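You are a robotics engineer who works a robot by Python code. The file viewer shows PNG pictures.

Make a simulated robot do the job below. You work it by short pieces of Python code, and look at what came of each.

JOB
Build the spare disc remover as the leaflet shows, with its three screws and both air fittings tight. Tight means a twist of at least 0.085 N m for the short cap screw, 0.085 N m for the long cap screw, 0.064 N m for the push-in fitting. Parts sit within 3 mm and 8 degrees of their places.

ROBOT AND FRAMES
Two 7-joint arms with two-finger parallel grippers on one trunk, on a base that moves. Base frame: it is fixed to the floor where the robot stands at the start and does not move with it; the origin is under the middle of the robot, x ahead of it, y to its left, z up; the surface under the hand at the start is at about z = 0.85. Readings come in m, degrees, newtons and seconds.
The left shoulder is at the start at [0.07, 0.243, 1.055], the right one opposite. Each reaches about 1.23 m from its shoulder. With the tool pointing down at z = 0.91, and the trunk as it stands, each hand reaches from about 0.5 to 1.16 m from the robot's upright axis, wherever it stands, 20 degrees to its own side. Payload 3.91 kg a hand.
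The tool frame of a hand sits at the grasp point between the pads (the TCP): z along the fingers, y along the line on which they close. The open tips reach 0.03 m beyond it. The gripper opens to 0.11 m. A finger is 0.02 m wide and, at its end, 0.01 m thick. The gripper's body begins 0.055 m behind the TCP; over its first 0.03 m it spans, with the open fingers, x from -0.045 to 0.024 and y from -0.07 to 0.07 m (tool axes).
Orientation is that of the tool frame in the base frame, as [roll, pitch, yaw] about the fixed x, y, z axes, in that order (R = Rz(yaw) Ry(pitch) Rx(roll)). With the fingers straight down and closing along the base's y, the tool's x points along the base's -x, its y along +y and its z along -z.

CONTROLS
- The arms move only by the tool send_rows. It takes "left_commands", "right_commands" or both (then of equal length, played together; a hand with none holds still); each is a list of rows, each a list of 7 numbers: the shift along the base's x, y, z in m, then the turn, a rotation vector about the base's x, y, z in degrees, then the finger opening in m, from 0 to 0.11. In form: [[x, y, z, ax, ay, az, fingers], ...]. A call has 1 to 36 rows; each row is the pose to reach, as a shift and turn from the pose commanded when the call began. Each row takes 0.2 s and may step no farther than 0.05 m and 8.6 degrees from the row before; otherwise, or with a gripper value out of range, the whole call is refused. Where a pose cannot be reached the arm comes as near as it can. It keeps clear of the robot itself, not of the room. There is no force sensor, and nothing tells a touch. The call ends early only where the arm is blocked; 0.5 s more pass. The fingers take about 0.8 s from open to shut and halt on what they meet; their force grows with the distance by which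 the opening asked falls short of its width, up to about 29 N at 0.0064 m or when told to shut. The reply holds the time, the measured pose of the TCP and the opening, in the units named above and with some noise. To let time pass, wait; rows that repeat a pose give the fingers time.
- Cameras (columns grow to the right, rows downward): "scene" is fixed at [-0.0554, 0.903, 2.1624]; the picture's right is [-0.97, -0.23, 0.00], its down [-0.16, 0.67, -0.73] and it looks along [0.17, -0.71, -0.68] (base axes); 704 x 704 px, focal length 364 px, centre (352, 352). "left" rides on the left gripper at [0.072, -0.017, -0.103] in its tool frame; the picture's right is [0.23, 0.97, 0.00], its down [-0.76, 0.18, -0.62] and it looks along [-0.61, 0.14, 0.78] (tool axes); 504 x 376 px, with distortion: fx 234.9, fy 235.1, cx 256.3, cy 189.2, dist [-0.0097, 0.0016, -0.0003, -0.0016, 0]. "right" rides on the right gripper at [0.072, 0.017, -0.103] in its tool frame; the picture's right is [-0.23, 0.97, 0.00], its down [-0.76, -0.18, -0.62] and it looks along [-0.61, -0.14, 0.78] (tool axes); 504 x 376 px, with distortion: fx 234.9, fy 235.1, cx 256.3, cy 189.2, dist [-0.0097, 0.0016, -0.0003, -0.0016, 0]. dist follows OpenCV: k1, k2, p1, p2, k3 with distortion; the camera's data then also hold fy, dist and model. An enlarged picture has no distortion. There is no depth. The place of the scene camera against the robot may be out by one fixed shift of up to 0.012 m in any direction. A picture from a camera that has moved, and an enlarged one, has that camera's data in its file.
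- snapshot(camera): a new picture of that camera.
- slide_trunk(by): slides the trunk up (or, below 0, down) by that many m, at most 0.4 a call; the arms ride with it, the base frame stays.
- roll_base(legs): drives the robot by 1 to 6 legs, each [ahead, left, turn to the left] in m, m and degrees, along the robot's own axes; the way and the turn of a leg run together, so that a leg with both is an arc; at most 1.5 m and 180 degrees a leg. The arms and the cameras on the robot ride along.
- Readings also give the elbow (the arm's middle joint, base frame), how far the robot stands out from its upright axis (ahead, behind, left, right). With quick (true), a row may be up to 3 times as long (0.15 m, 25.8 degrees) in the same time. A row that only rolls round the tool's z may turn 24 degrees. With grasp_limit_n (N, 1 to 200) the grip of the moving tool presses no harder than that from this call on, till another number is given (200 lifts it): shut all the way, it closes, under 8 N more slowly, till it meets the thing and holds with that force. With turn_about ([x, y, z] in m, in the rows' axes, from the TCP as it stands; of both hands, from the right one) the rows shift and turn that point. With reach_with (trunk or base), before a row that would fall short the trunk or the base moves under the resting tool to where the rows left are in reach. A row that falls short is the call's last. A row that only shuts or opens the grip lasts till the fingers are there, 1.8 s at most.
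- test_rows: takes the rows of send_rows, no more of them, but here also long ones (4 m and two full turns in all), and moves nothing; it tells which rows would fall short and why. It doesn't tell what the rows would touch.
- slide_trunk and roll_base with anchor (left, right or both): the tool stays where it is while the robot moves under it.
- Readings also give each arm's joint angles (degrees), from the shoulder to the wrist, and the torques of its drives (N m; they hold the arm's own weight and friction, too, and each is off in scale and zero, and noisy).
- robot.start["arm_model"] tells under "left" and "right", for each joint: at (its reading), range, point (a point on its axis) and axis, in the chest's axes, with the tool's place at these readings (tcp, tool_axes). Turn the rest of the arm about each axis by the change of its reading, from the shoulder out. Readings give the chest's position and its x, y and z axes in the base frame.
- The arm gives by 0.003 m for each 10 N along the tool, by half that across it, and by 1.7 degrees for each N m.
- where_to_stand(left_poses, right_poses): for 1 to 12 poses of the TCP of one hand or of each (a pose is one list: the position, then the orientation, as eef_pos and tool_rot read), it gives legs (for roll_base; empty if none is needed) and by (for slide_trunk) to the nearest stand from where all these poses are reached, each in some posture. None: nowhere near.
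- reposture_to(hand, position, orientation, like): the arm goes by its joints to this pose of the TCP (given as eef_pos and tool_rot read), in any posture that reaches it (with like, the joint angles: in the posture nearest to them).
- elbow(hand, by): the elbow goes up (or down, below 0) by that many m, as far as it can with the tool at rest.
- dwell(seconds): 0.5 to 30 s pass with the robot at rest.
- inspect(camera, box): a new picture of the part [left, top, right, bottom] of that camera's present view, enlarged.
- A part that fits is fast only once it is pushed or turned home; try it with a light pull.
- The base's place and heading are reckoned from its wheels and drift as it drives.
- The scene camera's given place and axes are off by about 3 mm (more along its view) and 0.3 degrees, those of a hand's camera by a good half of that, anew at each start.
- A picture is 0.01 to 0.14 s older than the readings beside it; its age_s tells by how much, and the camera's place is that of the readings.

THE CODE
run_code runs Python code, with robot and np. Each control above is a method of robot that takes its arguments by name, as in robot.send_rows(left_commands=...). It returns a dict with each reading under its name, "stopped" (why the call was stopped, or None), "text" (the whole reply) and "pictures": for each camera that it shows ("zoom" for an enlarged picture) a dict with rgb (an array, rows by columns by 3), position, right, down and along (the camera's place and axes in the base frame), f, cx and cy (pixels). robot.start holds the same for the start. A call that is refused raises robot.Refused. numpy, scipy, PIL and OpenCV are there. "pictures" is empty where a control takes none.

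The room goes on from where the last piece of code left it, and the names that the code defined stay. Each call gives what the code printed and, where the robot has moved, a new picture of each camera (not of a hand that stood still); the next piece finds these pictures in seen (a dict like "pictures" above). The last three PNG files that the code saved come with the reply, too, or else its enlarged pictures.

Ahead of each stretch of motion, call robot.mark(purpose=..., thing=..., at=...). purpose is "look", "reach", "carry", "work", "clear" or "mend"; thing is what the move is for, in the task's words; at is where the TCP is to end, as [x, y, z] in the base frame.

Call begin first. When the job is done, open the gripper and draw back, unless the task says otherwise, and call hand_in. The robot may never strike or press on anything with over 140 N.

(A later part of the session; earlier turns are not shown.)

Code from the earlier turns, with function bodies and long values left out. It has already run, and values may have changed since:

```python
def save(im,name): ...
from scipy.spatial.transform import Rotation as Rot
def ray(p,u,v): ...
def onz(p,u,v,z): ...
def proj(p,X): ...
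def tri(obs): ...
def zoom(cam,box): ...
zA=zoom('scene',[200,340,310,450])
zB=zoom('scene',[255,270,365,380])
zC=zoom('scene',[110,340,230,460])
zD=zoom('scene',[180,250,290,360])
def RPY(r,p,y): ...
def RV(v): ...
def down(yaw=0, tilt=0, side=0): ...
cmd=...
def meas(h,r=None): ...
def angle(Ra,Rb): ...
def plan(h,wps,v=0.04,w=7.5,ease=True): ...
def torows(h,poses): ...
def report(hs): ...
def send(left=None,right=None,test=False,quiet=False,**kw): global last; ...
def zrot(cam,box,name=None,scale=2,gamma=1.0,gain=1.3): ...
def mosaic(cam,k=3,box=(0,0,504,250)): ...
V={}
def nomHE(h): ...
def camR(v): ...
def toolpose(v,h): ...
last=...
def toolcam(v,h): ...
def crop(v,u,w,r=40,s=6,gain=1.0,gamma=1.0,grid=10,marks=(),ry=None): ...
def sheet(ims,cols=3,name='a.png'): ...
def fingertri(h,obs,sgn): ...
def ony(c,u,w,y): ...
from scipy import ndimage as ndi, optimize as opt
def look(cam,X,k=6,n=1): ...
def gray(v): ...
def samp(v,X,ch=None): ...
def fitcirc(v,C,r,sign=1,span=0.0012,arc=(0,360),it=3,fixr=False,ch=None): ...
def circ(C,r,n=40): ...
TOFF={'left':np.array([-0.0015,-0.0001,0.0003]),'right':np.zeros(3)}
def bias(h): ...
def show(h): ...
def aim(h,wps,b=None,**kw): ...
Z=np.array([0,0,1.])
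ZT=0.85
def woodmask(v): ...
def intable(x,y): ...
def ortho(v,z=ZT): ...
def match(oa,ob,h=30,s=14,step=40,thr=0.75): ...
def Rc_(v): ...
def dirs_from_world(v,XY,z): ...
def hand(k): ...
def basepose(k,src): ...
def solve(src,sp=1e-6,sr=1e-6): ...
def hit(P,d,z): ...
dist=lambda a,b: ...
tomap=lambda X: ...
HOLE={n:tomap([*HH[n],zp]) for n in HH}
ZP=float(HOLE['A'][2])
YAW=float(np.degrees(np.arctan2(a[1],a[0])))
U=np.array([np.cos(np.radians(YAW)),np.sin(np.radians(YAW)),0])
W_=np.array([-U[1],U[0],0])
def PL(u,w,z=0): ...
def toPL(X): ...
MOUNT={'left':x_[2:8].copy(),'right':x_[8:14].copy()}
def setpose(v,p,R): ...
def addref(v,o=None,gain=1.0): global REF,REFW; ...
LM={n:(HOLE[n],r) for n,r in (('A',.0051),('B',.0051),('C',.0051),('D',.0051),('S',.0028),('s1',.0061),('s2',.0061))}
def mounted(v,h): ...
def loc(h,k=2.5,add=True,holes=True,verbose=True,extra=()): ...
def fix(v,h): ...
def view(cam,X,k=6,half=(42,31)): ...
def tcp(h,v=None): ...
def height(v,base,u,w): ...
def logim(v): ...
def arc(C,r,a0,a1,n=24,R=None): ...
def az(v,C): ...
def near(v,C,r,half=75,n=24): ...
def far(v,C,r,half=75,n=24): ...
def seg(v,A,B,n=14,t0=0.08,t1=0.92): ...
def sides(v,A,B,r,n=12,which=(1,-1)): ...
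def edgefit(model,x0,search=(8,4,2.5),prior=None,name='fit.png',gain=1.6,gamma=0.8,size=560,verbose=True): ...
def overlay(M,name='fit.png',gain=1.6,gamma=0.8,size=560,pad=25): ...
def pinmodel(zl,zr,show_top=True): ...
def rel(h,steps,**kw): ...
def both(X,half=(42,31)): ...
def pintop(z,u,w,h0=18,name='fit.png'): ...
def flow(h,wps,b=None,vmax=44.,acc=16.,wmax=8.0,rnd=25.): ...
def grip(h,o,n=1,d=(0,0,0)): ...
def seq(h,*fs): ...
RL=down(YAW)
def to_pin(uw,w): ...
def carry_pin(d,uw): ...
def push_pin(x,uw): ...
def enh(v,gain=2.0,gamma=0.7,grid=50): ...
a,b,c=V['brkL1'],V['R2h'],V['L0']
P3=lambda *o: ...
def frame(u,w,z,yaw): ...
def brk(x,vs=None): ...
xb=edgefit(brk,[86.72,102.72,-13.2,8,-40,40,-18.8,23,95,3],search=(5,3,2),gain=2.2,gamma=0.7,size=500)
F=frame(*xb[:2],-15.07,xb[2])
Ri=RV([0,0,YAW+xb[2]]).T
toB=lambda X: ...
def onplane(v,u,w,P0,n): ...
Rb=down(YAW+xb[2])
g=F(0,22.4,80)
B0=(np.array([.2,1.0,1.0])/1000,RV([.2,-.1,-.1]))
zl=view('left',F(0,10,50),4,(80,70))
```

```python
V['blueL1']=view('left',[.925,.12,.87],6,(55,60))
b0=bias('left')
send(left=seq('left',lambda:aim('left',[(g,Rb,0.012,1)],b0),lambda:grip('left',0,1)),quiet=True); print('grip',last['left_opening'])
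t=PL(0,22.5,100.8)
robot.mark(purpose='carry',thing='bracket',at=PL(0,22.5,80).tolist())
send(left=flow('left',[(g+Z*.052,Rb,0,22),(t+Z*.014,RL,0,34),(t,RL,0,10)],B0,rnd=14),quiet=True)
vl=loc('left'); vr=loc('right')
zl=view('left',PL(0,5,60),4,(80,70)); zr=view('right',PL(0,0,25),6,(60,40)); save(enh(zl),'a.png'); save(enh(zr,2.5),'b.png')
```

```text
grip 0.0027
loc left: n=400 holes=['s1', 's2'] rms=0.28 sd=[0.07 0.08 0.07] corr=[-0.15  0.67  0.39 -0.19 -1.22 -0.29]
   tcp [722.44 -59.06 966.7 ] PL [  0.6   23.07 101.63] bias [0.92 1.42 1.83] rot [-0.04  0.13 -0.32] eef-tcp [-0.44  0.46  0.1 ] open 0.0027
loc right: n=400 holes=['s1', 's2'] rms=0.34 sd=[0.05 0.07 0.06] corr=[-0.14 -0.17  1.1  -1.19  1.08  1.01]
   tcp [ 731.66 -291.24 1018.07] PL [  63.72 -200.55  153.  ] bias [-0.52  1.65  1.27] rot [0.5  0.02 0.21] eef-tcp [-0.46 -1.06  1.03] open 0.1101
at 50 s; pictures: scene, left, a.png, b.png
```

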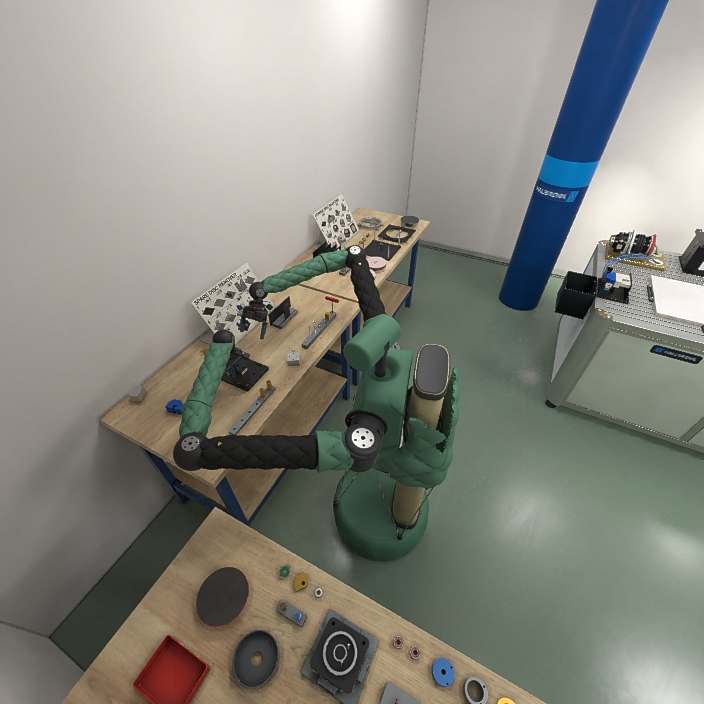

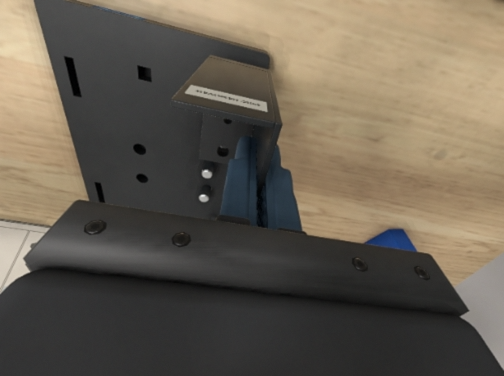

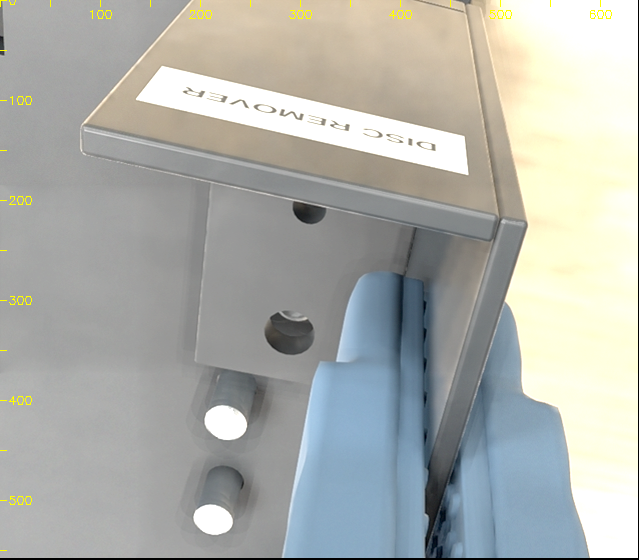

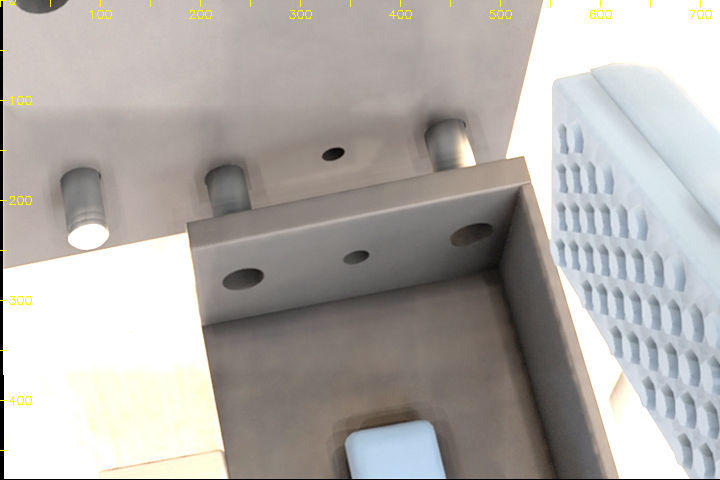

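```python
def frame6(x):
    R=RV([0,0,YAW+x[3]])@RV([x[4],x[5],0]); o=PL(*x[:3]); return (lambda a,b,c:o+R@np.array([a,b,c],float)/1000),R
def brk2(x):
    F,R=frame6(x); tf=8.16;a0,a1,b0,b1,H,t=-39.8,39.8,-18.5,23.8,95,2.8
    M=[(zr,arc(F(k,0,tf),.0052 if k else .0032,0,345,R=R)) for k in (-28,0,28)]
    M+=[(zl,arc(F(28,0,tf),.0052,-120,120,R=R)),(zl,arc(F(0,0,tf),.0032,-80,80,R=R))]
    M+=[seg(zr,F(a0,b0,0),F(a1,b0,0)),seg(zl,F(0,b0,tf),F(a1,b0,tf)),seg(zl,F(a0,b1,40),F(a0,b1,H)),seg(zl,F(a0,b0,50),F(a0,b0,H)),seg(zl,F(a0,b1,H),F(-10,b1,H))]
    return M
x=edgefit(brk2,[.6,.6,21.5,0,0,0],search=(7,4,2.5),prior=[9,9,9,2,1,1],gain=2.2,gamma=.7)
```

```text
fit [ 0.34  0.04 22.58  0.22 -0.39  0.02] sd [0.02 0.03 0.02 0.06 0.04 0.02] res px [0.5, 0.2, 0.3, 0.3, 0.5, 0.2, 1.8, 0.3, 0.3, 0.6]
at 50 s; pictures: fit.png
```

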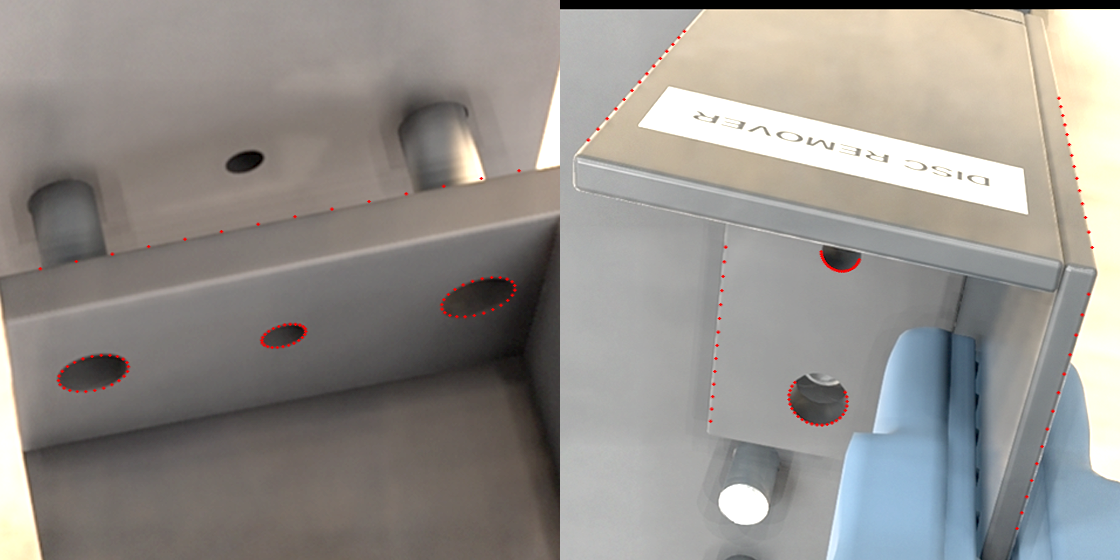

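```python
send(left=rel('left',[(-.34,0,-3.5,1),(-.34,0,-7,1),(-.34,0,-21,3),(-.34,0,-25.3,1)]),quiet=True)
vl=loc('left'); vr=loc('right')
zl=view('left',PL(0,5,40),4,(80,70)); zr=view('right',PL(0,0,10),6,(60,40))
x=edgefit(brk2,[0,0,0,0,0,0],search=(7,4,2.5),prior=[9,9,9,2,1,1],gain=2.2,gamma=.7)
```

```text
loc left: n=400 holes=['s1', 's2'] rms=0.39 sd=[0.07 0.08 0.07] corr=[ 0.09  1.56 -0.33  0.97 -1.12  1.5 ]
   tcp [721.54 -59.1  944.37] PL [-0.27 22.82 79.3 ] bias [0.34 1.3  4.8 ] rot [-0.04 -0.01 -0.33] eef-tcp [ 0.66 -0.9  -1.67] open 0.0027
loc right: n=400 holes=['s1', 's2'] rms=0.49 sd=[0.05 0.07 0.06] corr=[-0.14 -0.37  1.06 -0.72  1.24  0.99]
   tcp [ 730.89 -291.41 1018.61] PL [  63.01 -200.9   153.54] bias [-1.29  1.48  1.81] rot [ 0.52 -0.03  0.21] eef-tcp [-1.39  0.31  0.29] open 0.1101
fit [-0.2  -0.38  0.23 -0.09 -0.4  -0.23] sd [0.03 0.03 0.03 0.07 0.05 0.03] res px [0.3, 0.3, 0.5, 1.3, 1.0, 0.5, 0.3, 0.3, 0.3, 1.0]
at 52 s; pictures: scene, left, fit.png
```

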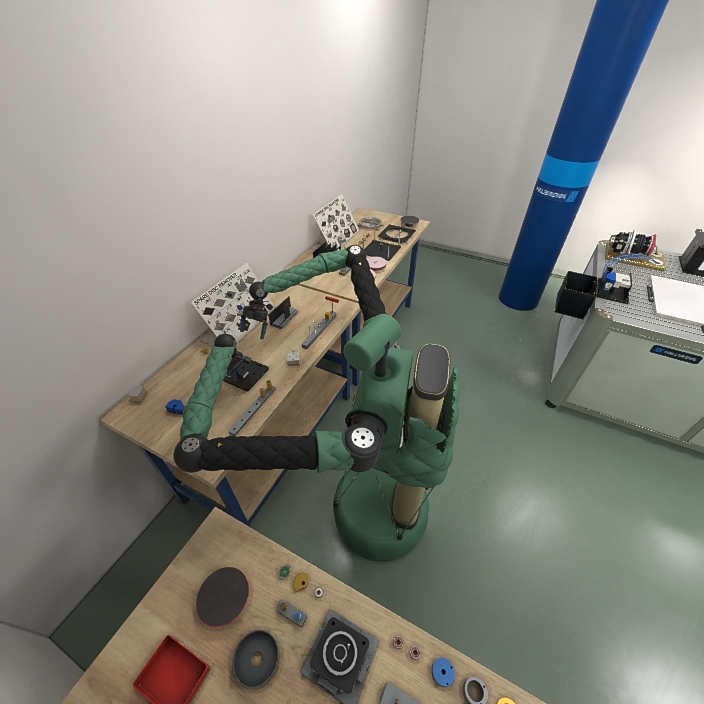

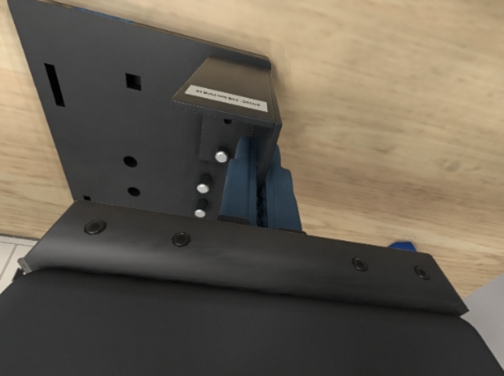

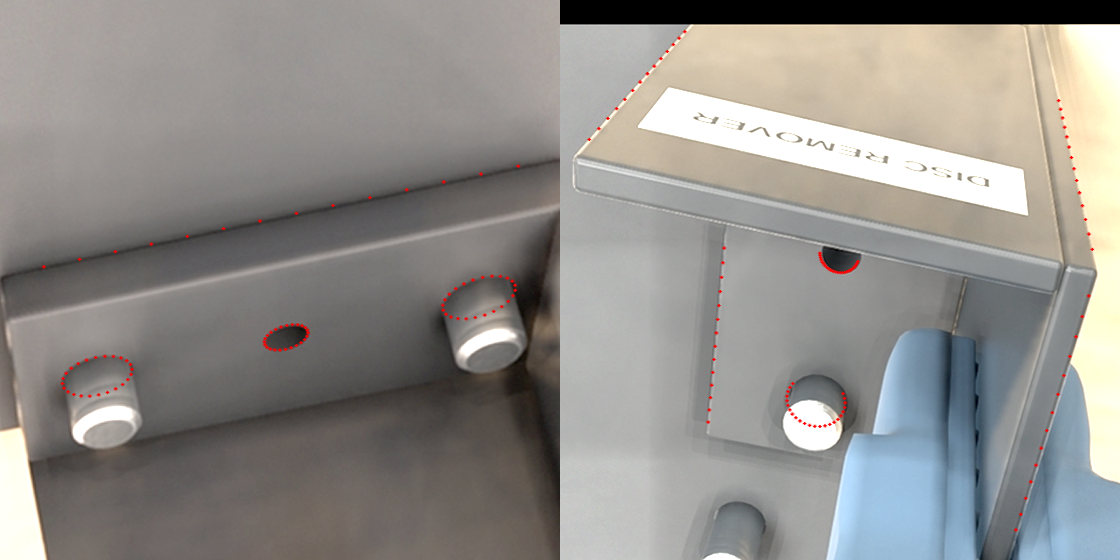

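```python
LM.pop('S')
pts=[(HOLE['A'],303.5,289),(HOLE['S'],273,277),(HOLE['B'],243.5,264),(HOLE['C'],216,237),(HOLE['D'],182.5,222),(HOLE['s1'],278,178),(HOLE['s2'],241.5,162.5),(PL(-135.1,219.2,19.4),213.5,554),(PL(-135.1,169.2,19.4),263.5,497.5),(PL(-135.1,119.2,19.4),311.5,444.5),(PL(-135.1,69.6,19.4),358,393)]
BRc=onz(V['R1'],355,1,ZT); BLc=onz(V['R2'],327,266,ZT); print(BRc,BLc)
def scn(v,x):
    v=dict(v); v.pop('given',None); R=Rot.from_rotvec(x[3:]*1e-3).as_matrix()@camR(v); setpose(v,np.array(v['position'])+x[:3]*1e-3,R); return v
def res(x):
    a=scn(zA,x); r=[proj(a,X)-[u,w] for X,u,w in pts]
    r.append((proj(scn(zD,x),BLc)-[303,645])/3)
    return np.r_[np.concatenate(r),x[:3]/8,x[3:]/5]
s=opt.least_squares(res,np.zeros(6)); XS=s.x; print(XS,s.fun.round(1))
sB,sC,sA,sD=scn(zB,XS),scn(zC,XS),scn(zA,XS),scn(zD,XS)
for n,p,u,v,z in [('rack2 NL bottom',sB,333,507,.85),('rack2 FL bottom',sB,301,499,.85),('rack2 NR bottom',sB,521,293,.85),('cyl corner',sB,287,609,.85),('cyl corner2',sB,212,615,.85),('rack3 NL',sB,167,377,.85),('rack3 FL',sB,100,357,.85),('rack3 NR',sB,275,271,.85),('grey',sC,184,370,.85),('grey2',sC,135,370,.85),('grey3',sC,218,312,.85),('table FL',sC,0,415,.85)]:
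    print(n,toPL(onz(p,u,v,z)),onz(p,u,v,z))
B=onz(sB,333,507,.85); print('rack2 top',toPL(height(sB,B,333,481)))
B=onz(sB,287,609,.85); print('cyl top',toPL(height(sB,B,284,573)))
B=onz(sC,184,370,.85); print('grey top',toPL(height(sC,B,160,329)))
for n,q,top in [('short',(325,464),(324,452)),('long1',(356,431),(348,361)),('long2',(385,400),(378,329)),('fit1',(412,365),(412,350)),('fit2',(439,334),(439,319)),('key',(497,274),(493,186))]:
    B=onz(sB,*q,.85+.03); print(n,toPL(B),toPL(height(sB,B,*top)))
```

```text
[ 0.8033 -0.6857  0.85  ] [ 0.9014 -0.2717  0.85  ]
[ 6.4661  1.316  -6.302   7.6716  3.487   0.6452] [ 0.4  0.8  0.6 -0.4  0.1 -0.4  0.2 -0.5  0.3  0.1  0.1  0.  -0.3  0.1 -0.2  0.1 -0.1  0.4 -0.  -0.5 -0.7 -0.4 -1.   2.5  0.8  0.2 -0.8  1.5  0.7
  0.1]
rack2 NL bottom [-134.4  -349.6   -15.07] [ 0.5042 -0.39    0.85  ]
rack2 FL bottom [-105.93 -345.75  -15.07] [ 0.5328 -0.3929  0.85  ]
rack2 NR bottom [-134.52 -667.52  -15.07] [ 0.43   -0.6991  0.85  ]
cyl corner [-164.64 -234.38  -15.07] [ 0.5017 -0.2709  0.85  ]
cyl corner2 [-116.24 -202.19  -15.07] [ 0.5563 -0.2509  0.85  ]
rack3 NL [  81.9  -423.71  -15.07] [ 0.6973 -0.5125  0.85  ]
rack3 FL [ 149.91 -419.33  -15.07] [ 0.7644 -0.5241  0.85  ]
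rack3 NR [  81.38 -593.1   -15.07] [ 0.6573 -0.6771  0.85  ]
grey [341.65 294.44 -15.07] [1.1174 0.1253 0.85  ]
grey2 [375.21 311.66 -15.07] [1.154  0.1342 0.85  ]
grey3 [365.63 241.7  -15.07] [1.1284 0.0684 0.85  ]
table FL [429.75 387.93 -15.07] [1.2249 0.1956 0.85  ]
rack2 top [-136.31 -351.02   13.45]
cyl top [-165.83 -235.33   24.31]
grey top [341.25 293.38  33.41]
short [-120.55 -364.1    14.93] [-120.81 -364.29   28.01]
long1 [-121.54 -410.28   14.93] [-121.   -409.89   90.04]
long2 [-122.4  -454.94   14.93] [-121.98 -454.65   91.27]
fit1 [-119.04 -504.73   14.93] [-119.86 -505.28   31.36]
fit2 [-118.35 -551.48   14.93] [-119.07 -551.95   31.44]
key [-121.51 -648.5    14.93] [-121.41 -648.44  110.36]
at 52 s; pictures: none, as the robot has not moved
```

```python
BRt=(np.array([-.7,1.4,1.4])/1000,RV([.4,0,.2]))
RR=down(YAW+90)
Rg=down(YAW+25,25); pg=PL(300,245,135)
robot.mark(purpose='clear',thing='bracket',at=PL(0,22.5,145).tolist())
send(left=grip('left',0.024,1,(0,0,2.5)),quiet=True)
pa=flow('left',[(PL(0,22.5,150),RL,.028,30),(pg,Rg,.085)],B0)
ps=PL(-121,-365,115)
pb=flow('right',[(ps,RR,.022)],BRt)
print(len(pa),len(pb)); send(left=pa,right=pb,test=True)
robot.mark(purpose='reach',thing='short cap screw',at=ps.tolist())
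send(left=pa,right=pb,quiet=True)
vl=loc('left'); vr=loc('right'); V['R4']=mosaic('right',3); fix(V['R4'],'right'); V['L4']=vl
save(enh(V['R4'],1.3,.8),'a.png'); save(enh(vl,1.2,.8),'b.png'); print(last['text'])
```

```text
13 9
every row is in reach
loc left: n=106 holes=[] rms=0.52 sd=[0.16 0.26 0.11] corr=[-0.52  0.97 -1.06  2.11  0.57 -0.63]
   tcp [1065.37   86.97  999.71] PL [300.   245.07 134.64] bias [0.22 1.07 0.64] rot [ 0.34  0.03 -0.19] eef-tcp [-0.97 -0.57 -0.71] open 0.0849
loc right: n=115 holes=[] rms=0.35 sd=[0.14 0.32 0.41] corr=[ 1.56 -1.73  0.81  0.07 -2.08  0.27]
   tcp [ 513.73 -408.2   980.86] PL [-120.92 -365.12  115.79] bias [-0.65  1.26  2.19] rot [0.45 0.12 0.32] eef-tcp [-1.13  1.6   0.74] open 0.0224
clock: 55.6
left_eef_pos: [1.0644, 0.0864, 0.999]
left_tool_rot: [-180.0, 24.7, -168.4]
left_opening: 0.0849
left_joint angles: [100.1, 19.0, -93.7, 61.7, -101.8, 79.2, -124.5]
left_joint torques: [56.77, -1.14, 17.9, -4.77, -0.46, -0.31, -0.17]
left_elbow: [0.5852, 0.3838, 1.1408]
right_eef_pos: [0.5126, -0.4066, 0.9816]
right_tool_rot: [-179.9, -0.3, -103.7]
right_opening: 0.0224
right_joint angles: [-21.7, 104.0, 33.2, 133.7, 106.2, -88.9, -26.3]
right_joint torques: [16.52, 33.69, 15.21, -6.0, 0.3, -0.1, 0.08]
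right_elbow: [0.154, -0.7653, 1.1777]
left joints allow a turn about the tool's z of: [40.0, -300.0]
right joints allow a turn about the tool's z of: [220.0, -140.0]
trunk travel left (down, up): [-0.496, 0.444]
robot x, y, heading: [0.0023, -0.0039, -0.0]
stands out: [1.096, 0.27, 0.468, 0.859]
chest position: [0.0095, -0.0034, 1.0502]
chest axes: [[1.0, 0.0, -0.0091], [0.0, 1.0, 0.003], [0.0091, -0.003, 1.0]]
at 56 s; pictures: scene, right, left, a.png, b.png
```

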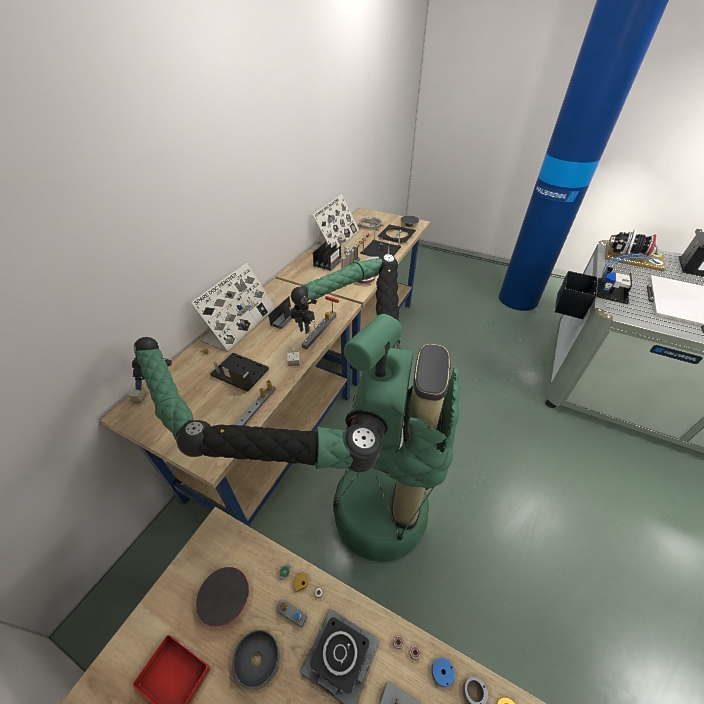

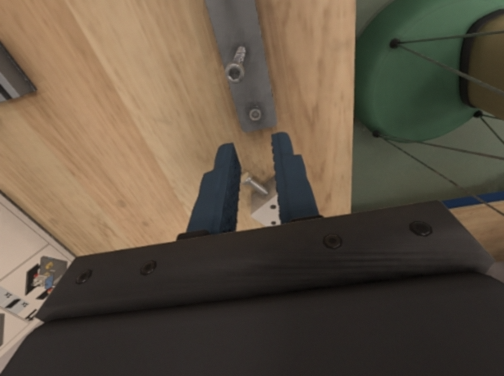

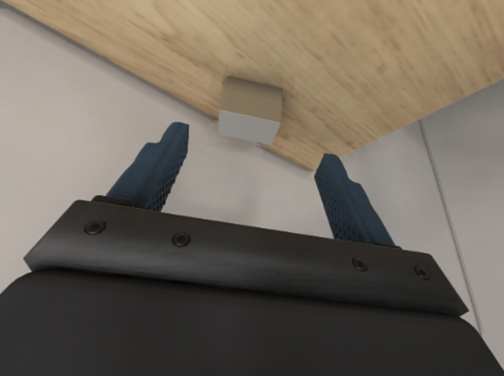

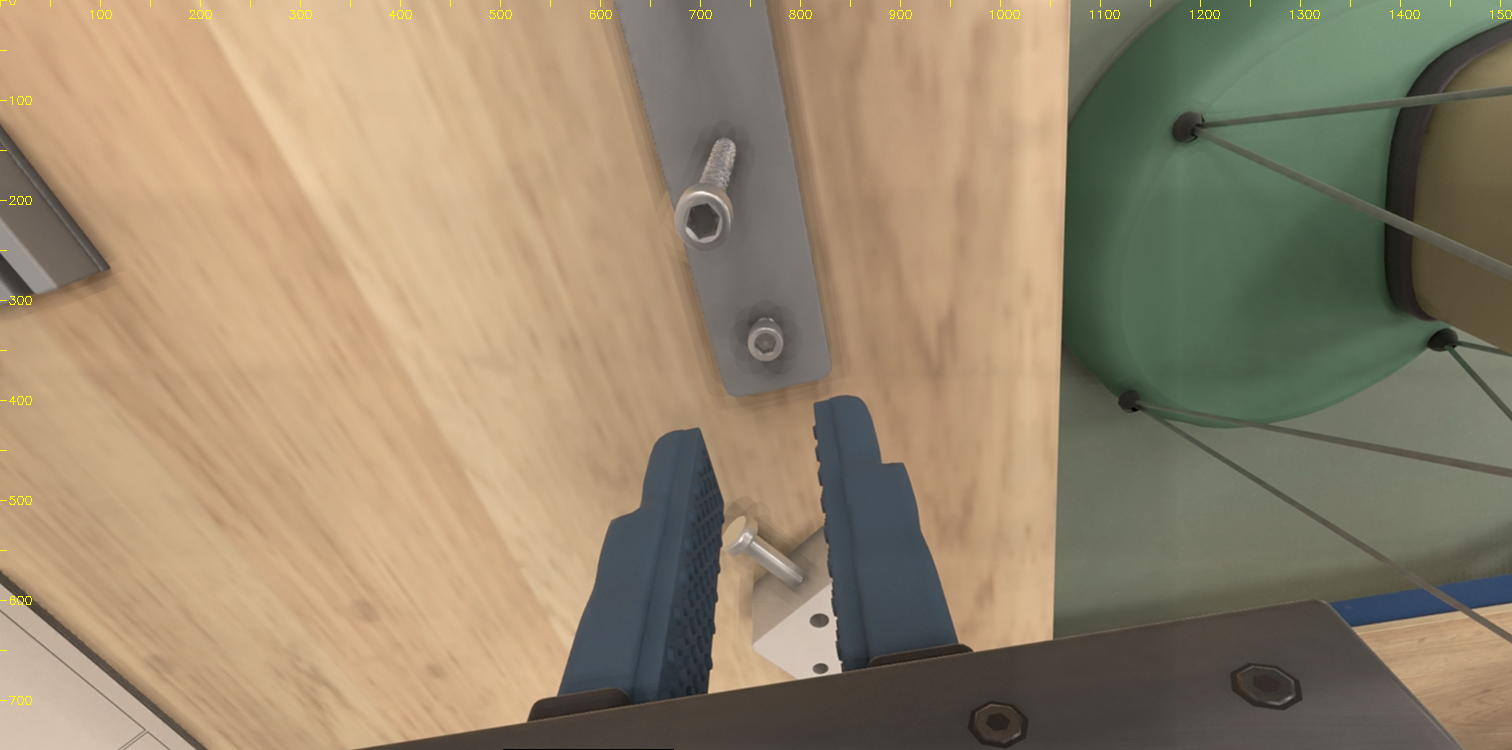

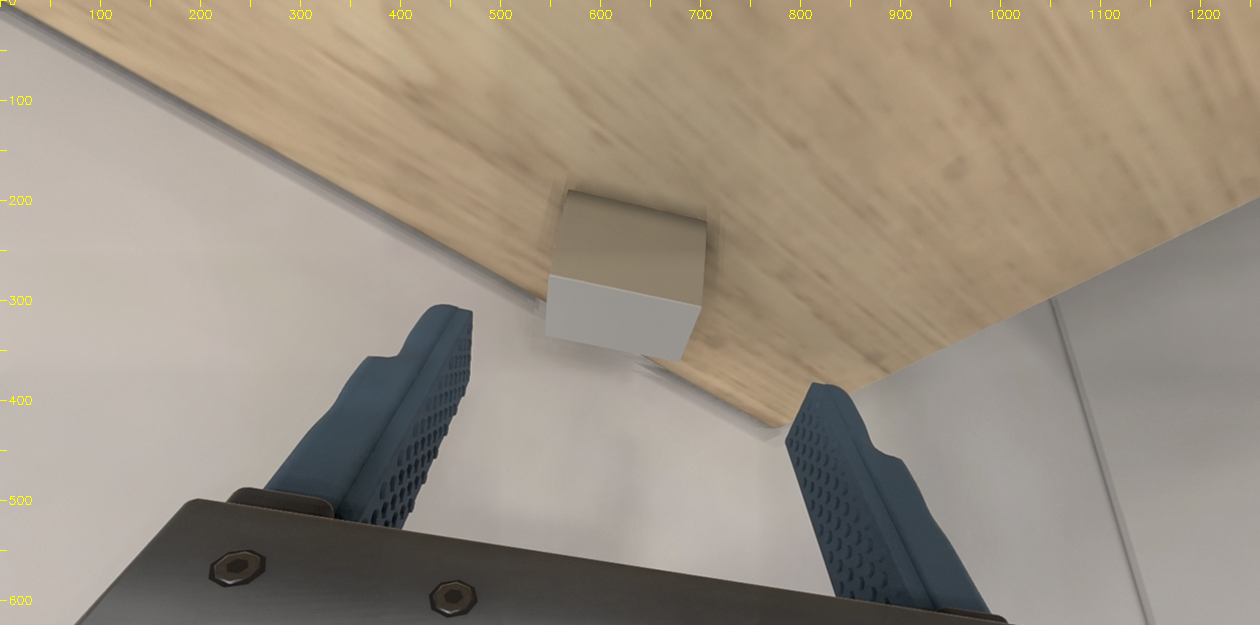

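```python
addref(V['R4'],gain=0.3); addref(V['L4'],gain=0.3)
sheet([crop(V['R4'],830,450,70,4,2),crop(V['R4'],700,470,70,4,2)],2,'a.png')
V['R4s']=view('right',PL(-121,-365,25)); V['R4l']=view('right',PL(-121,-411,75))
sheet([crop(V['R4s'],252,186,70,4,1.6),crop(V['R4l'],252,186,140,2,1.6)],2,'b.png')
```

```text
at 56 s; pictures: a.png, b.png
```

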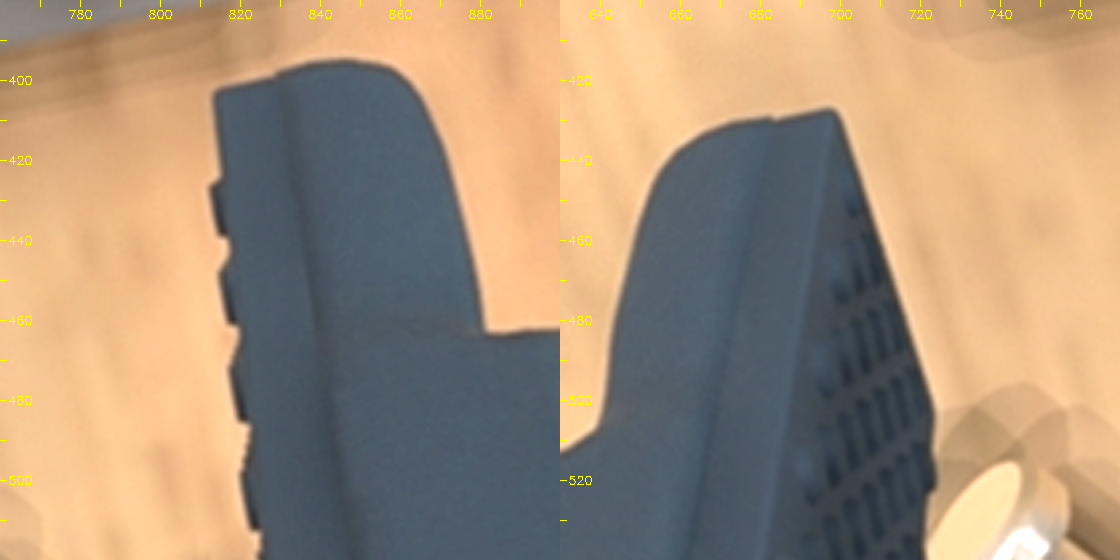

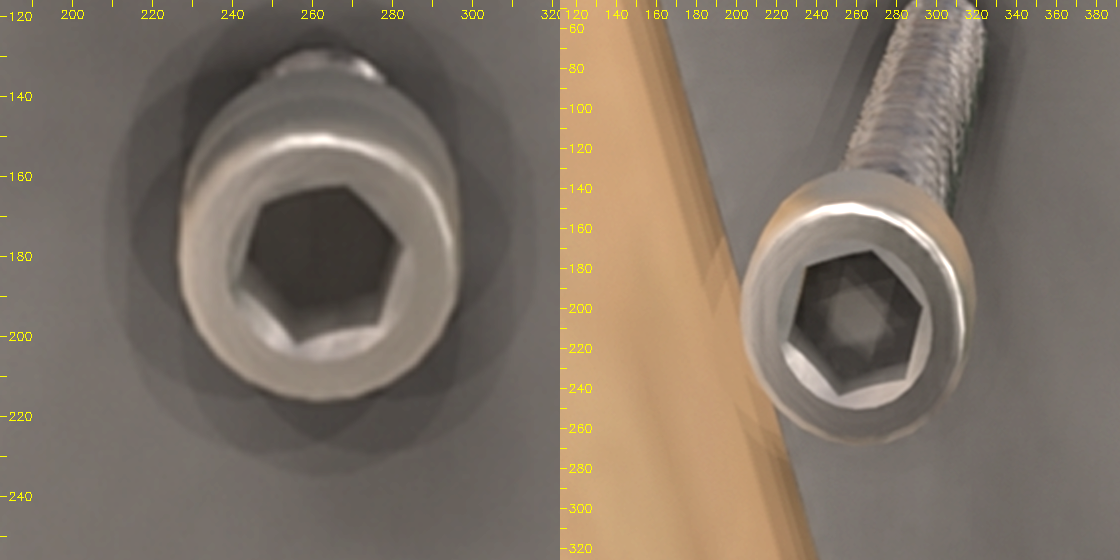

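```python
print(fingertri('right',[(V['R2'],1036.7,355,.1101),(V['R4'],813.3,402.3,.0224)],1))
print(fingertri('right',[(V['R2'],503,468.7,.1101),(V['R4'],698.8,426.8,.0224)],-1))
print(fingertri('right',[(V['R2'],540,539.5,.1101),(V['R4'],723.5,504,.0224)],-1))
def hexpts(C,af,ang,R=None,t0=.15,t1=.85,n=6):
    r=af/np.sqrt(3); a=np.radians(YAW+ang+60*np.arange(7)); P=np.array(C)+r*np.stack([np.cos(a),np.sin(a),0*a],1)
    return [P[i]+np.linspace(t0,t1,n)[:,None]*(P[i+1]-P[i]) for i in range(6)]
def headmodel(v,R=.005):
    def m(x):
        C=PL(*x[:3]); return [far(v,C-Z*.0005,R,95)]+sides(v,C-Z*.005,C-Z*.001,R,n=5)+[(v,P) for P in hexpts(C-Z*.0003,x[4]/1000,x[3])]
    return m
for z in (26,28,30): print(toPL(onz(V['R4s'],261.5,182,ZP+z/1000)))
print(toPL(onz(V['R4l'],260,207,ZP+.090)),toPL(onz(V['R4'],722,152,ZP+.013)))
C=toPL(onz(V['R4s'],261.5,182,ZP+.028))
xs=edgefit(headmodel(V['R4s']),[*C,0,5.1],search=(4,2.5,2),prior=[9,9,9,20,.3],name='a.png')
C=toPL(onz(V['R4l'],260,207,ZP+.090))
xl=edgefit(headmodel(V['R4l']),[*C,0,5.1],search=(5,3,2),prior=[9,9,9,20,.3],name='b.png')
```

```text
(array([0.0095, 0.0006, 0.0289]), [5.409357407993938e-05, 5.409357407992162e-05])
(array([ 0.0097, -0.001 ,  0.0286]), [7.411527203438883e-06, 7.411527203441002e-06])
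(array([-0.0093, -0.001 ,  0.028 ]), [7.683762906786278e-05, 7.683762906788986e-05])
[-120.59 -365.99   26.  ]
[-120.77 -366.73   28.  ]
[-120.95 -367.48   30.  ]
[-121.   -412.61   90.  ] [-120.11 -412.11   13.  ]
fit [-120.51 -365.4    24.59    0.07    5.15] sd [0.07 0.26 0.67 1.   0.03] res px [0.2, 0.2, 0.5, 0.3, 0.0, 0.0, 0.3, 0.2, 0.0]
fit [-120.49 -411.91   86.7    -0.24    5.2 ] sd [0.05 0.06 0.32 0.61 0.02] res px [0.4, 0.1, 2.3, 0.0, 0.1, 0.1, 0.0, 0.1, 0.4]
at 56 s; pictures: a.png, b.png
```

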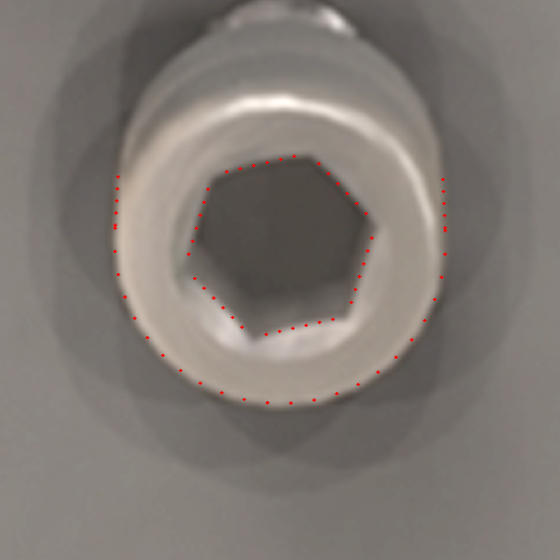

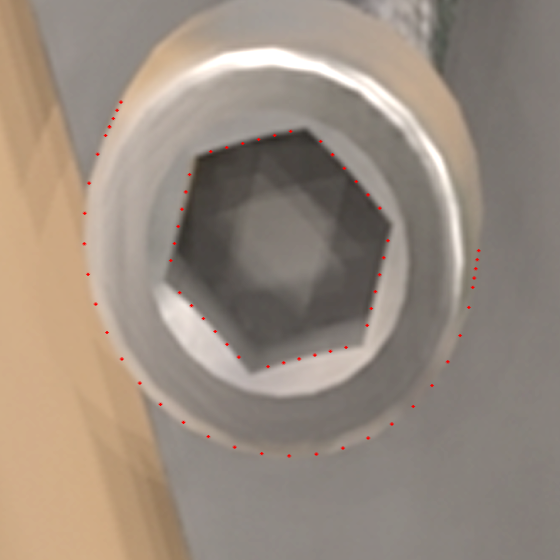

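```python
TOFF['right']=np.array([.0002,-.0002,-.0014])
g=PL(-120.5,-365.6,49.3)
robot.mark(purpose='reach',thing='short cap screw',at=g.tolist())
send(right=flow('right',[(g,RR,.022,22)]),quiet=True)
vr=loc('right'); z=view('right',PL(-120.5,-365.6,23)); V['R5s']=z
xs=edgefit(lambda x:headmodel(z)(x)+headmodel(V['R4s'])(x),xs,search=(8,4,2),prior=[9,9,9,20,.3],name='a.png')
edgefit(headmodel(z),xs,search=(4,2),prior=[9,9,9,20,.3],name=None);
```

```text
loc right: n=400 holes=[] rms=0.23 sd=[0.05 0.12 0.06] corr=[ 0.73 -0.52 -1.05  1.44 -1.53  1.58]
   tcp [ 515.14 -408.63  914.04] PL [-119.45 -365.21   48.98] bias [0.62 1.16 3.27] rot [0.46 0.27 0.41] eef-tcp [-2.84  0.63 -0.24] open 0.0224
fit [-120.79 -366.42   27.32    0.23    5.09] sd [0.01 0.05 0.09 0.67 0.02] res px [0.5, 1.0, 0.5, 0.1, 0.2, 0.4, 0.4, 0.3, 0.0, 0.3, 0.3, 1.0, 0.0, 0.2, 0.2, 0.0, 0.1, 0.1]
fit [-120.63 -365.6    25.94   -0.14    5.17] sd [0.05 0.2  0.35 0.83 0.03] res px [0.5, 0.3, 0.2, 0.0, 0.4, 0.6, 0.3, 0.3, 0.1]
at 57 s; pictures: scene, right, a.png
```

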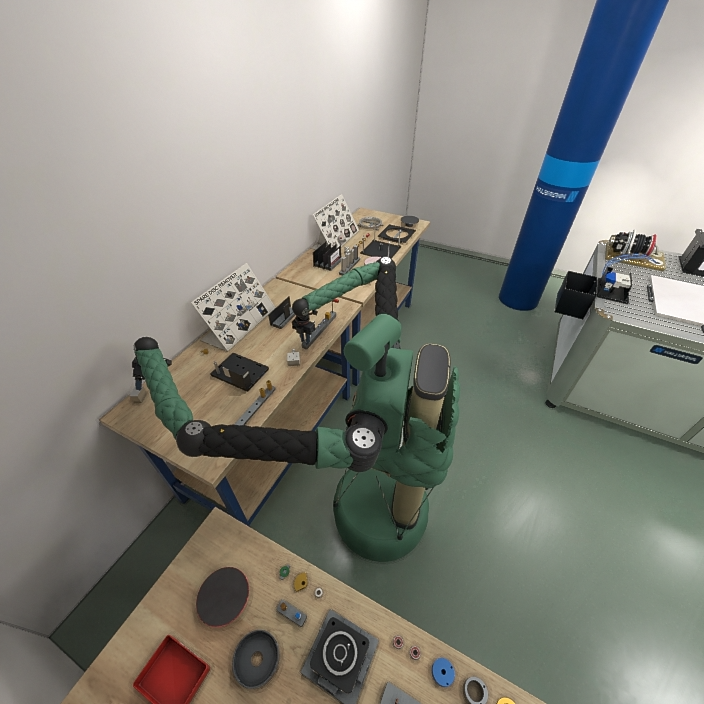

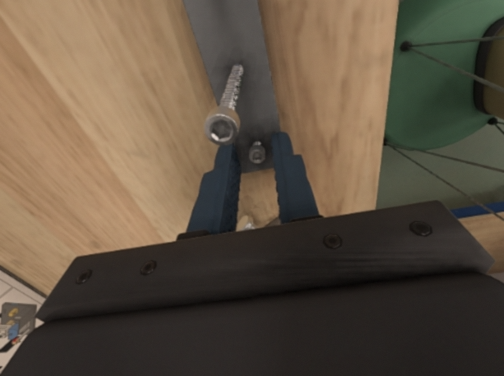

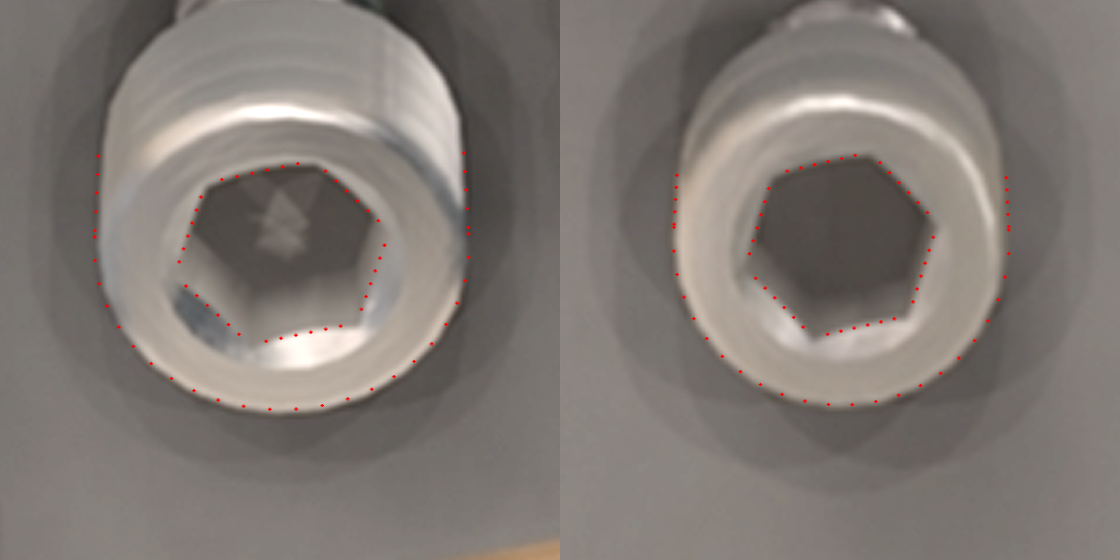

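```python
V['R5l']=view('right',PL(-120.5,-412,87))
g=PL(-120.8,-366.4,49.5); b0=bias('right')
send(right=seq('right',lambda:aim('right',[(g,RR,0.014,1)],b0),lambda:grip('right',0,1)),quiet=True); print('grip',last['right_opening'])
vr=loc('right'); zg=view('right',PL(-120.8,-366.4,23)); pg_,Rg_=tcp('right')
xg=edgefit(headmodel(zg),xs,search=(8,4,2),prior=[9,9,.05,20,.3],name='a.png')
HEADT=Rg_.T@(PL(*xg[:3])-pg_); print('head top in tool',HEADT*1000)
robot.mark(purpose='carry',thing='short cap screw',at=PL(0,0,50).tolist())
send(right=flow('right',[(g+Z*.018,RR,0,10),(g+Z*.055+W_*.01,RR,0),(PL(0,-90,100),RR,0),(PL(0,0,88),RR,0,30),(PL(0,0,68),RR,0,14)],b0,rnd=18),quiet=True)
vr=loc('right'); z=view('right',PL(0,0,25),6,(42,42)); save(enh(z,2),'b.png')
```

```text
grip 0.009
loc right: n=400 holes=[] rms=0.19 sd=[0.04 0.11 0.06] corr=[-0.8   0.08 -0.16  2.23 -2.24 -0.2 ]
   tcp [ 513.06 -408.89  914.44] PL [-121.4  -365.95   49.37] bias [0.14 1.74 3.14] rot [ 0.69 -0.14  0.53] eef-tcp [-1.36  1.49 -0.24] open 0.009
fit [-121.38 -366.79   27.32   -0.49    5.15] sd [0.01 0.03 0.05 0.9  0.03] res px [0.5, 0.4, 1.2, 0.2, 0.6, 1.4, 0.2, 0.3, 0.1]
head top in tool [ 0.965   0.11   22.0407]
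loc right: n=216 holes=['s1', 's2'] rms=0.76 sd=[0.04 0.07 0.05] corr=[-1.04 -1.12  1.49  0.97 -1.25  0.99]
   tcp [715.03 -80.89 933.32] PL [-1.51  0.11 68.25] bias [-0.83  1.62  3.52] rot [ 0.59 -0.08  0.52] eef-tcp [-0.13  1.29 -1.22] open 0.009
at 61 s; pictures: scene, right, a.png, b.png
```

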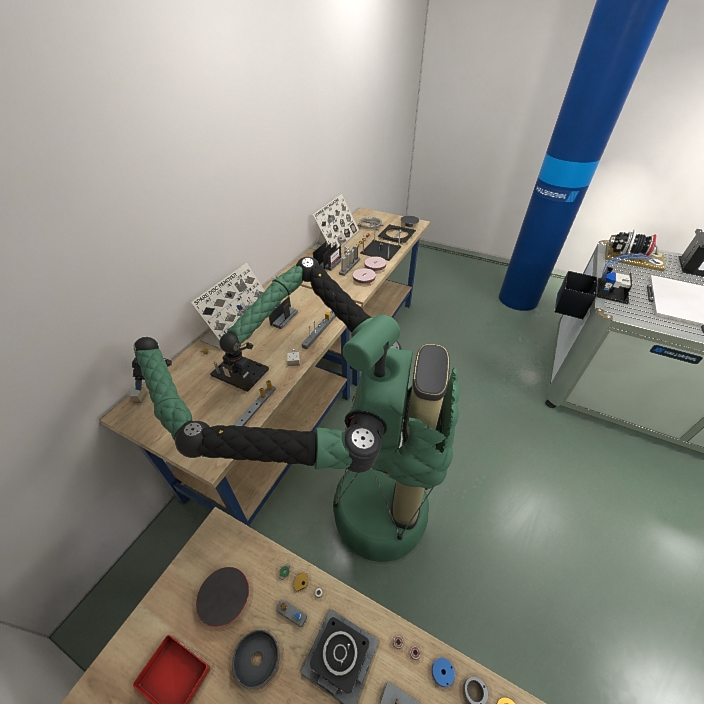

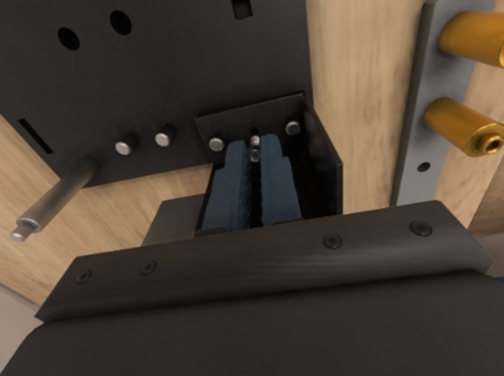

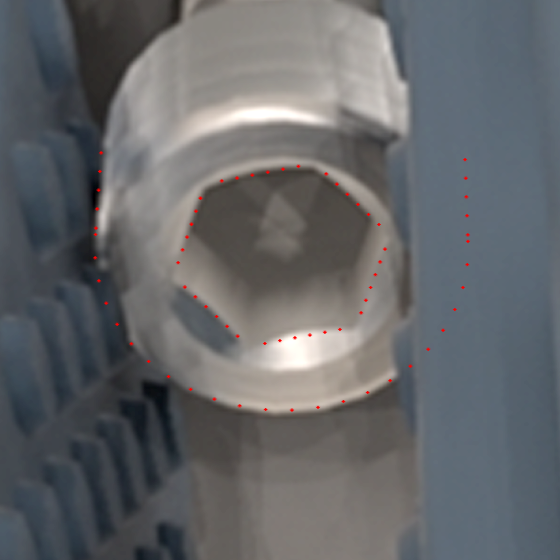

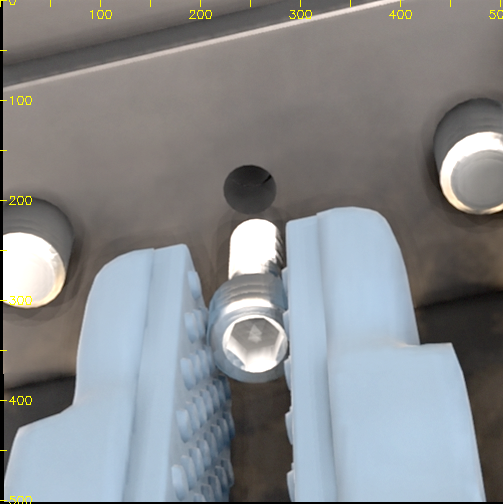

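```python
TCPC={};RTC={}
for h in ('left','right'):
    t,Rc=nomHE(h); TCPC[h]=Rc.T@(TOFF[h]-t); RTC[h]=Rc@Rot.from_rotvec(MOUNT[h][3:]*1e-3).as_matrix()
def tcp(h,v=None):
    if v is None: v=fix(dict(robot.snapshot(camera=h)['pictures'][h]),h)
    Rc=camR(v); return np.array(v['position'])+Rc@TCPC[h],Rc@RTC[h].T
def tiltof(R,R0): return Rot.from_matrix(R@R0.T).as_rotvec(degrees=True).round(2)
p,R=tcp('right'); print('tilt now',tiltof(R,RR),'eef',tiltof(meas('right')[1],RR),'cmd',tiltof(cmd['right'][1],RR))
p0,R0_=tcp('right',zg); print('tilt at grasp',tiltof(R0_,RR))
HEADT=R0_.T@(PL(*xg[:3])-p0); AXT=R0_.T@(-Z); print(HEADT*1000,AXT)
C=p+R@HEADT; ax=R@AXT; print('head pred',toPL(C),ax)
xh=edgefit(lambda x:[(z,P) for P in hexpts(PL(*x[:3])-Z*.0003,.00515,x[3])],[*toPL(C),0],search=(5,3,2),prior=[9,9,.05,20],name=None)
def tipm(x):
    C=PL(*xh[:3]); a=ax+U*x[1]/1000/0.026; T=C+a*x[0]/1000
    return [near(z,T-a*.0005,.003,70)]+sides(z,T-a*.002,T-a*.010,.003,which=(-1,))+[(z,arc(PL(x[2],x[3],8.16),.0032,0,345))]
xt=edgefit(tipm,[26,0,0,0],search=(10,5,2),prior=[9,1,2,2],name='a.png',gain=1.2)
print('tip',toPL(PL(*xh[:3])+(ax+U*xt[1]/26)*xt[0]/1000))
```

```text
tilt now [-0.14 -0.45 -0.15] eef [-0.19 -0.37 -0.21] cmd [-0.46 -0.27 -0.41]
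tilt at grasp [-0.04 -0.51 -0.14]
[ 0.8715  0.168  22.0443] [0.0015 0.0088 1.    ]
head pred [-1.5  -0.77 46.21] [-0.001  -0.0018 -1.    ]
fit [-1.5  -0.9  46.21 -0.12] sd [0.02 0.03 0.05 0.88] res px [0.3, 0.5, 0.3, 0.1, 0.2, 0.0]
fit [23.7  -0.5  -0.28 -0.03] sd [0.08 0.03 0.02 0.02] res px [1.0, 0.7, 0.1]
tip [-1.97 -0.95 22.51]
at 61 s; pictures: a.png
```

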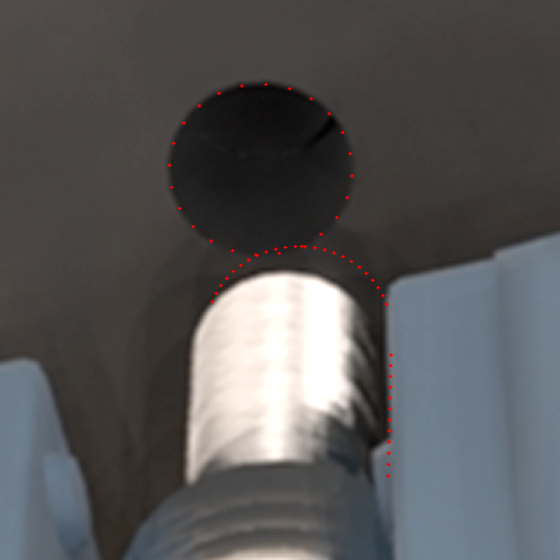

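```python
def tipm(x):
    C=PL(*xh[:3]); a=ax+U*x[1]/22; T=C+a*x[0]/1000
    return [near(z,T-a*.0007,x[4]/1000,70)]+sides(z,T-a*.002,T-a*.008,x[4]/1000,which=(1,))+[(z,arc(PL(x[2],x[3],8.16),.0032,0,345))]
xt=edgefit(tipm,[21.5,0,0,0,2.9],search=(6,4,2),prior=[9,1,2,2,.2],name='a.png',gain=1.2)
tip=toPL(PL(*xh[:3])+(ax+U*xt[1]/22)*xt[0]/1000); print('tip',tip)
```

```text
fit [22.34  0.06 -0.27 -0.03  2.97] sd [0.07 0.02 0.02 0.02 0.02] res px [0.2, 0.1, 0.2]
tip [-1.46 -0.94 23.87]
at 61 s; pictures: a.png
```

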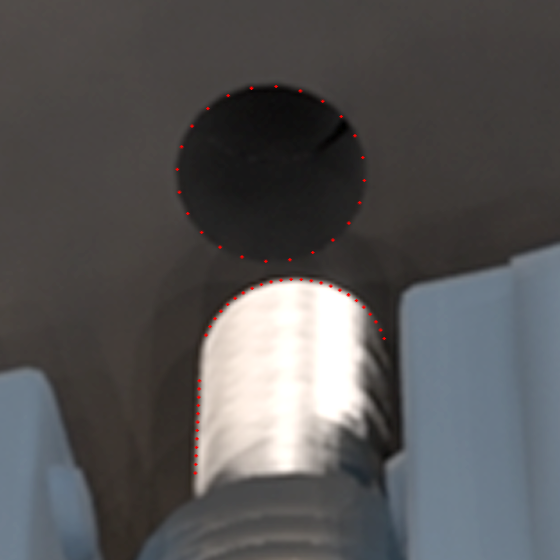

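```python
send(right=rel('right',[(1.26,.9,-9,1),(1.26,.9,-14.6,1)]),quiet=True)
def screwtip(z,L=22.3,hole=(0,0,8.16),hr=.0032,name='a.png',holearc=60):
    p,R=tcp('right',z); C=p+R@HEADT; ax=R@AXT
    xh=edgefit(lambda x:[(z,P) for P in hexpts(PL(*x[:3])-Z*.0003,.00515,x[3])],[*toPL(C),0],search=(4,2),prior=[9,9,.05,20],name=None)
    def m(x):
        a=ax+(U*x[0]+W_*x[1])/L; T=PL(*xh[:3])+a*L/1000
        return [near(z,T-a*.0007,.00297,70)]+sides(z,T-a*.002,T-a*.008,.00297,which=(1,))+[near(z,PL(x[2],x[3],hole[2]),hr,holearc)]
    x=edgefit(m,[0,0,hole[0],hole[1]],search=(4,2),prior=[1,1,2,2],name=name,gain=1.2)
    tip=toPL(PL(*xh[:3])+(ax+(U*x[0]+W_*x[1])/L)*L/1000); print('head',xh[:3].round(2),'tip',tip,'hole',x[2:].round(2)); return tip,x[2:]
vr=loc('right'); z=view('right',PL(0,0,15)); tip,hl=screwtip(z,hole=(-.27,0,8.16))
```

```text
loc right: n=176 holes=['s1', 's2'] rms=1.53 sd=[0.04 0.06 0.04] corr=[-0.09 -2.05  1.1  -0.44 -1.01  1.33]
   tcp [717.05 -80.14 919.14] PL [ 0.27  1.31 54.07] bias [-0.24  1.79  3.94] rot [ 0.37 -0.09  0.22] eef-tcp [-0.45  0.94 -2.24] open 0.009
fit [ 0.23  0.3  32.03 -0.44] sd [0.02 0.03 0.05 0.87] res px [0.2, 0.4, 0.3, 0.2, 0.1, 0.0]
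fit [ 0.03 -0.04 -0.27 -0.14] sd [0.02 0.02 0.02 0.02] res px [0.1, 0.3, 0.1]
head [ 0.23  0.3  32.03] tip [0.2  0.23 9.73] hole [-0.27 -0.14]
at 62 s; pictures: scene, right, a.png
```

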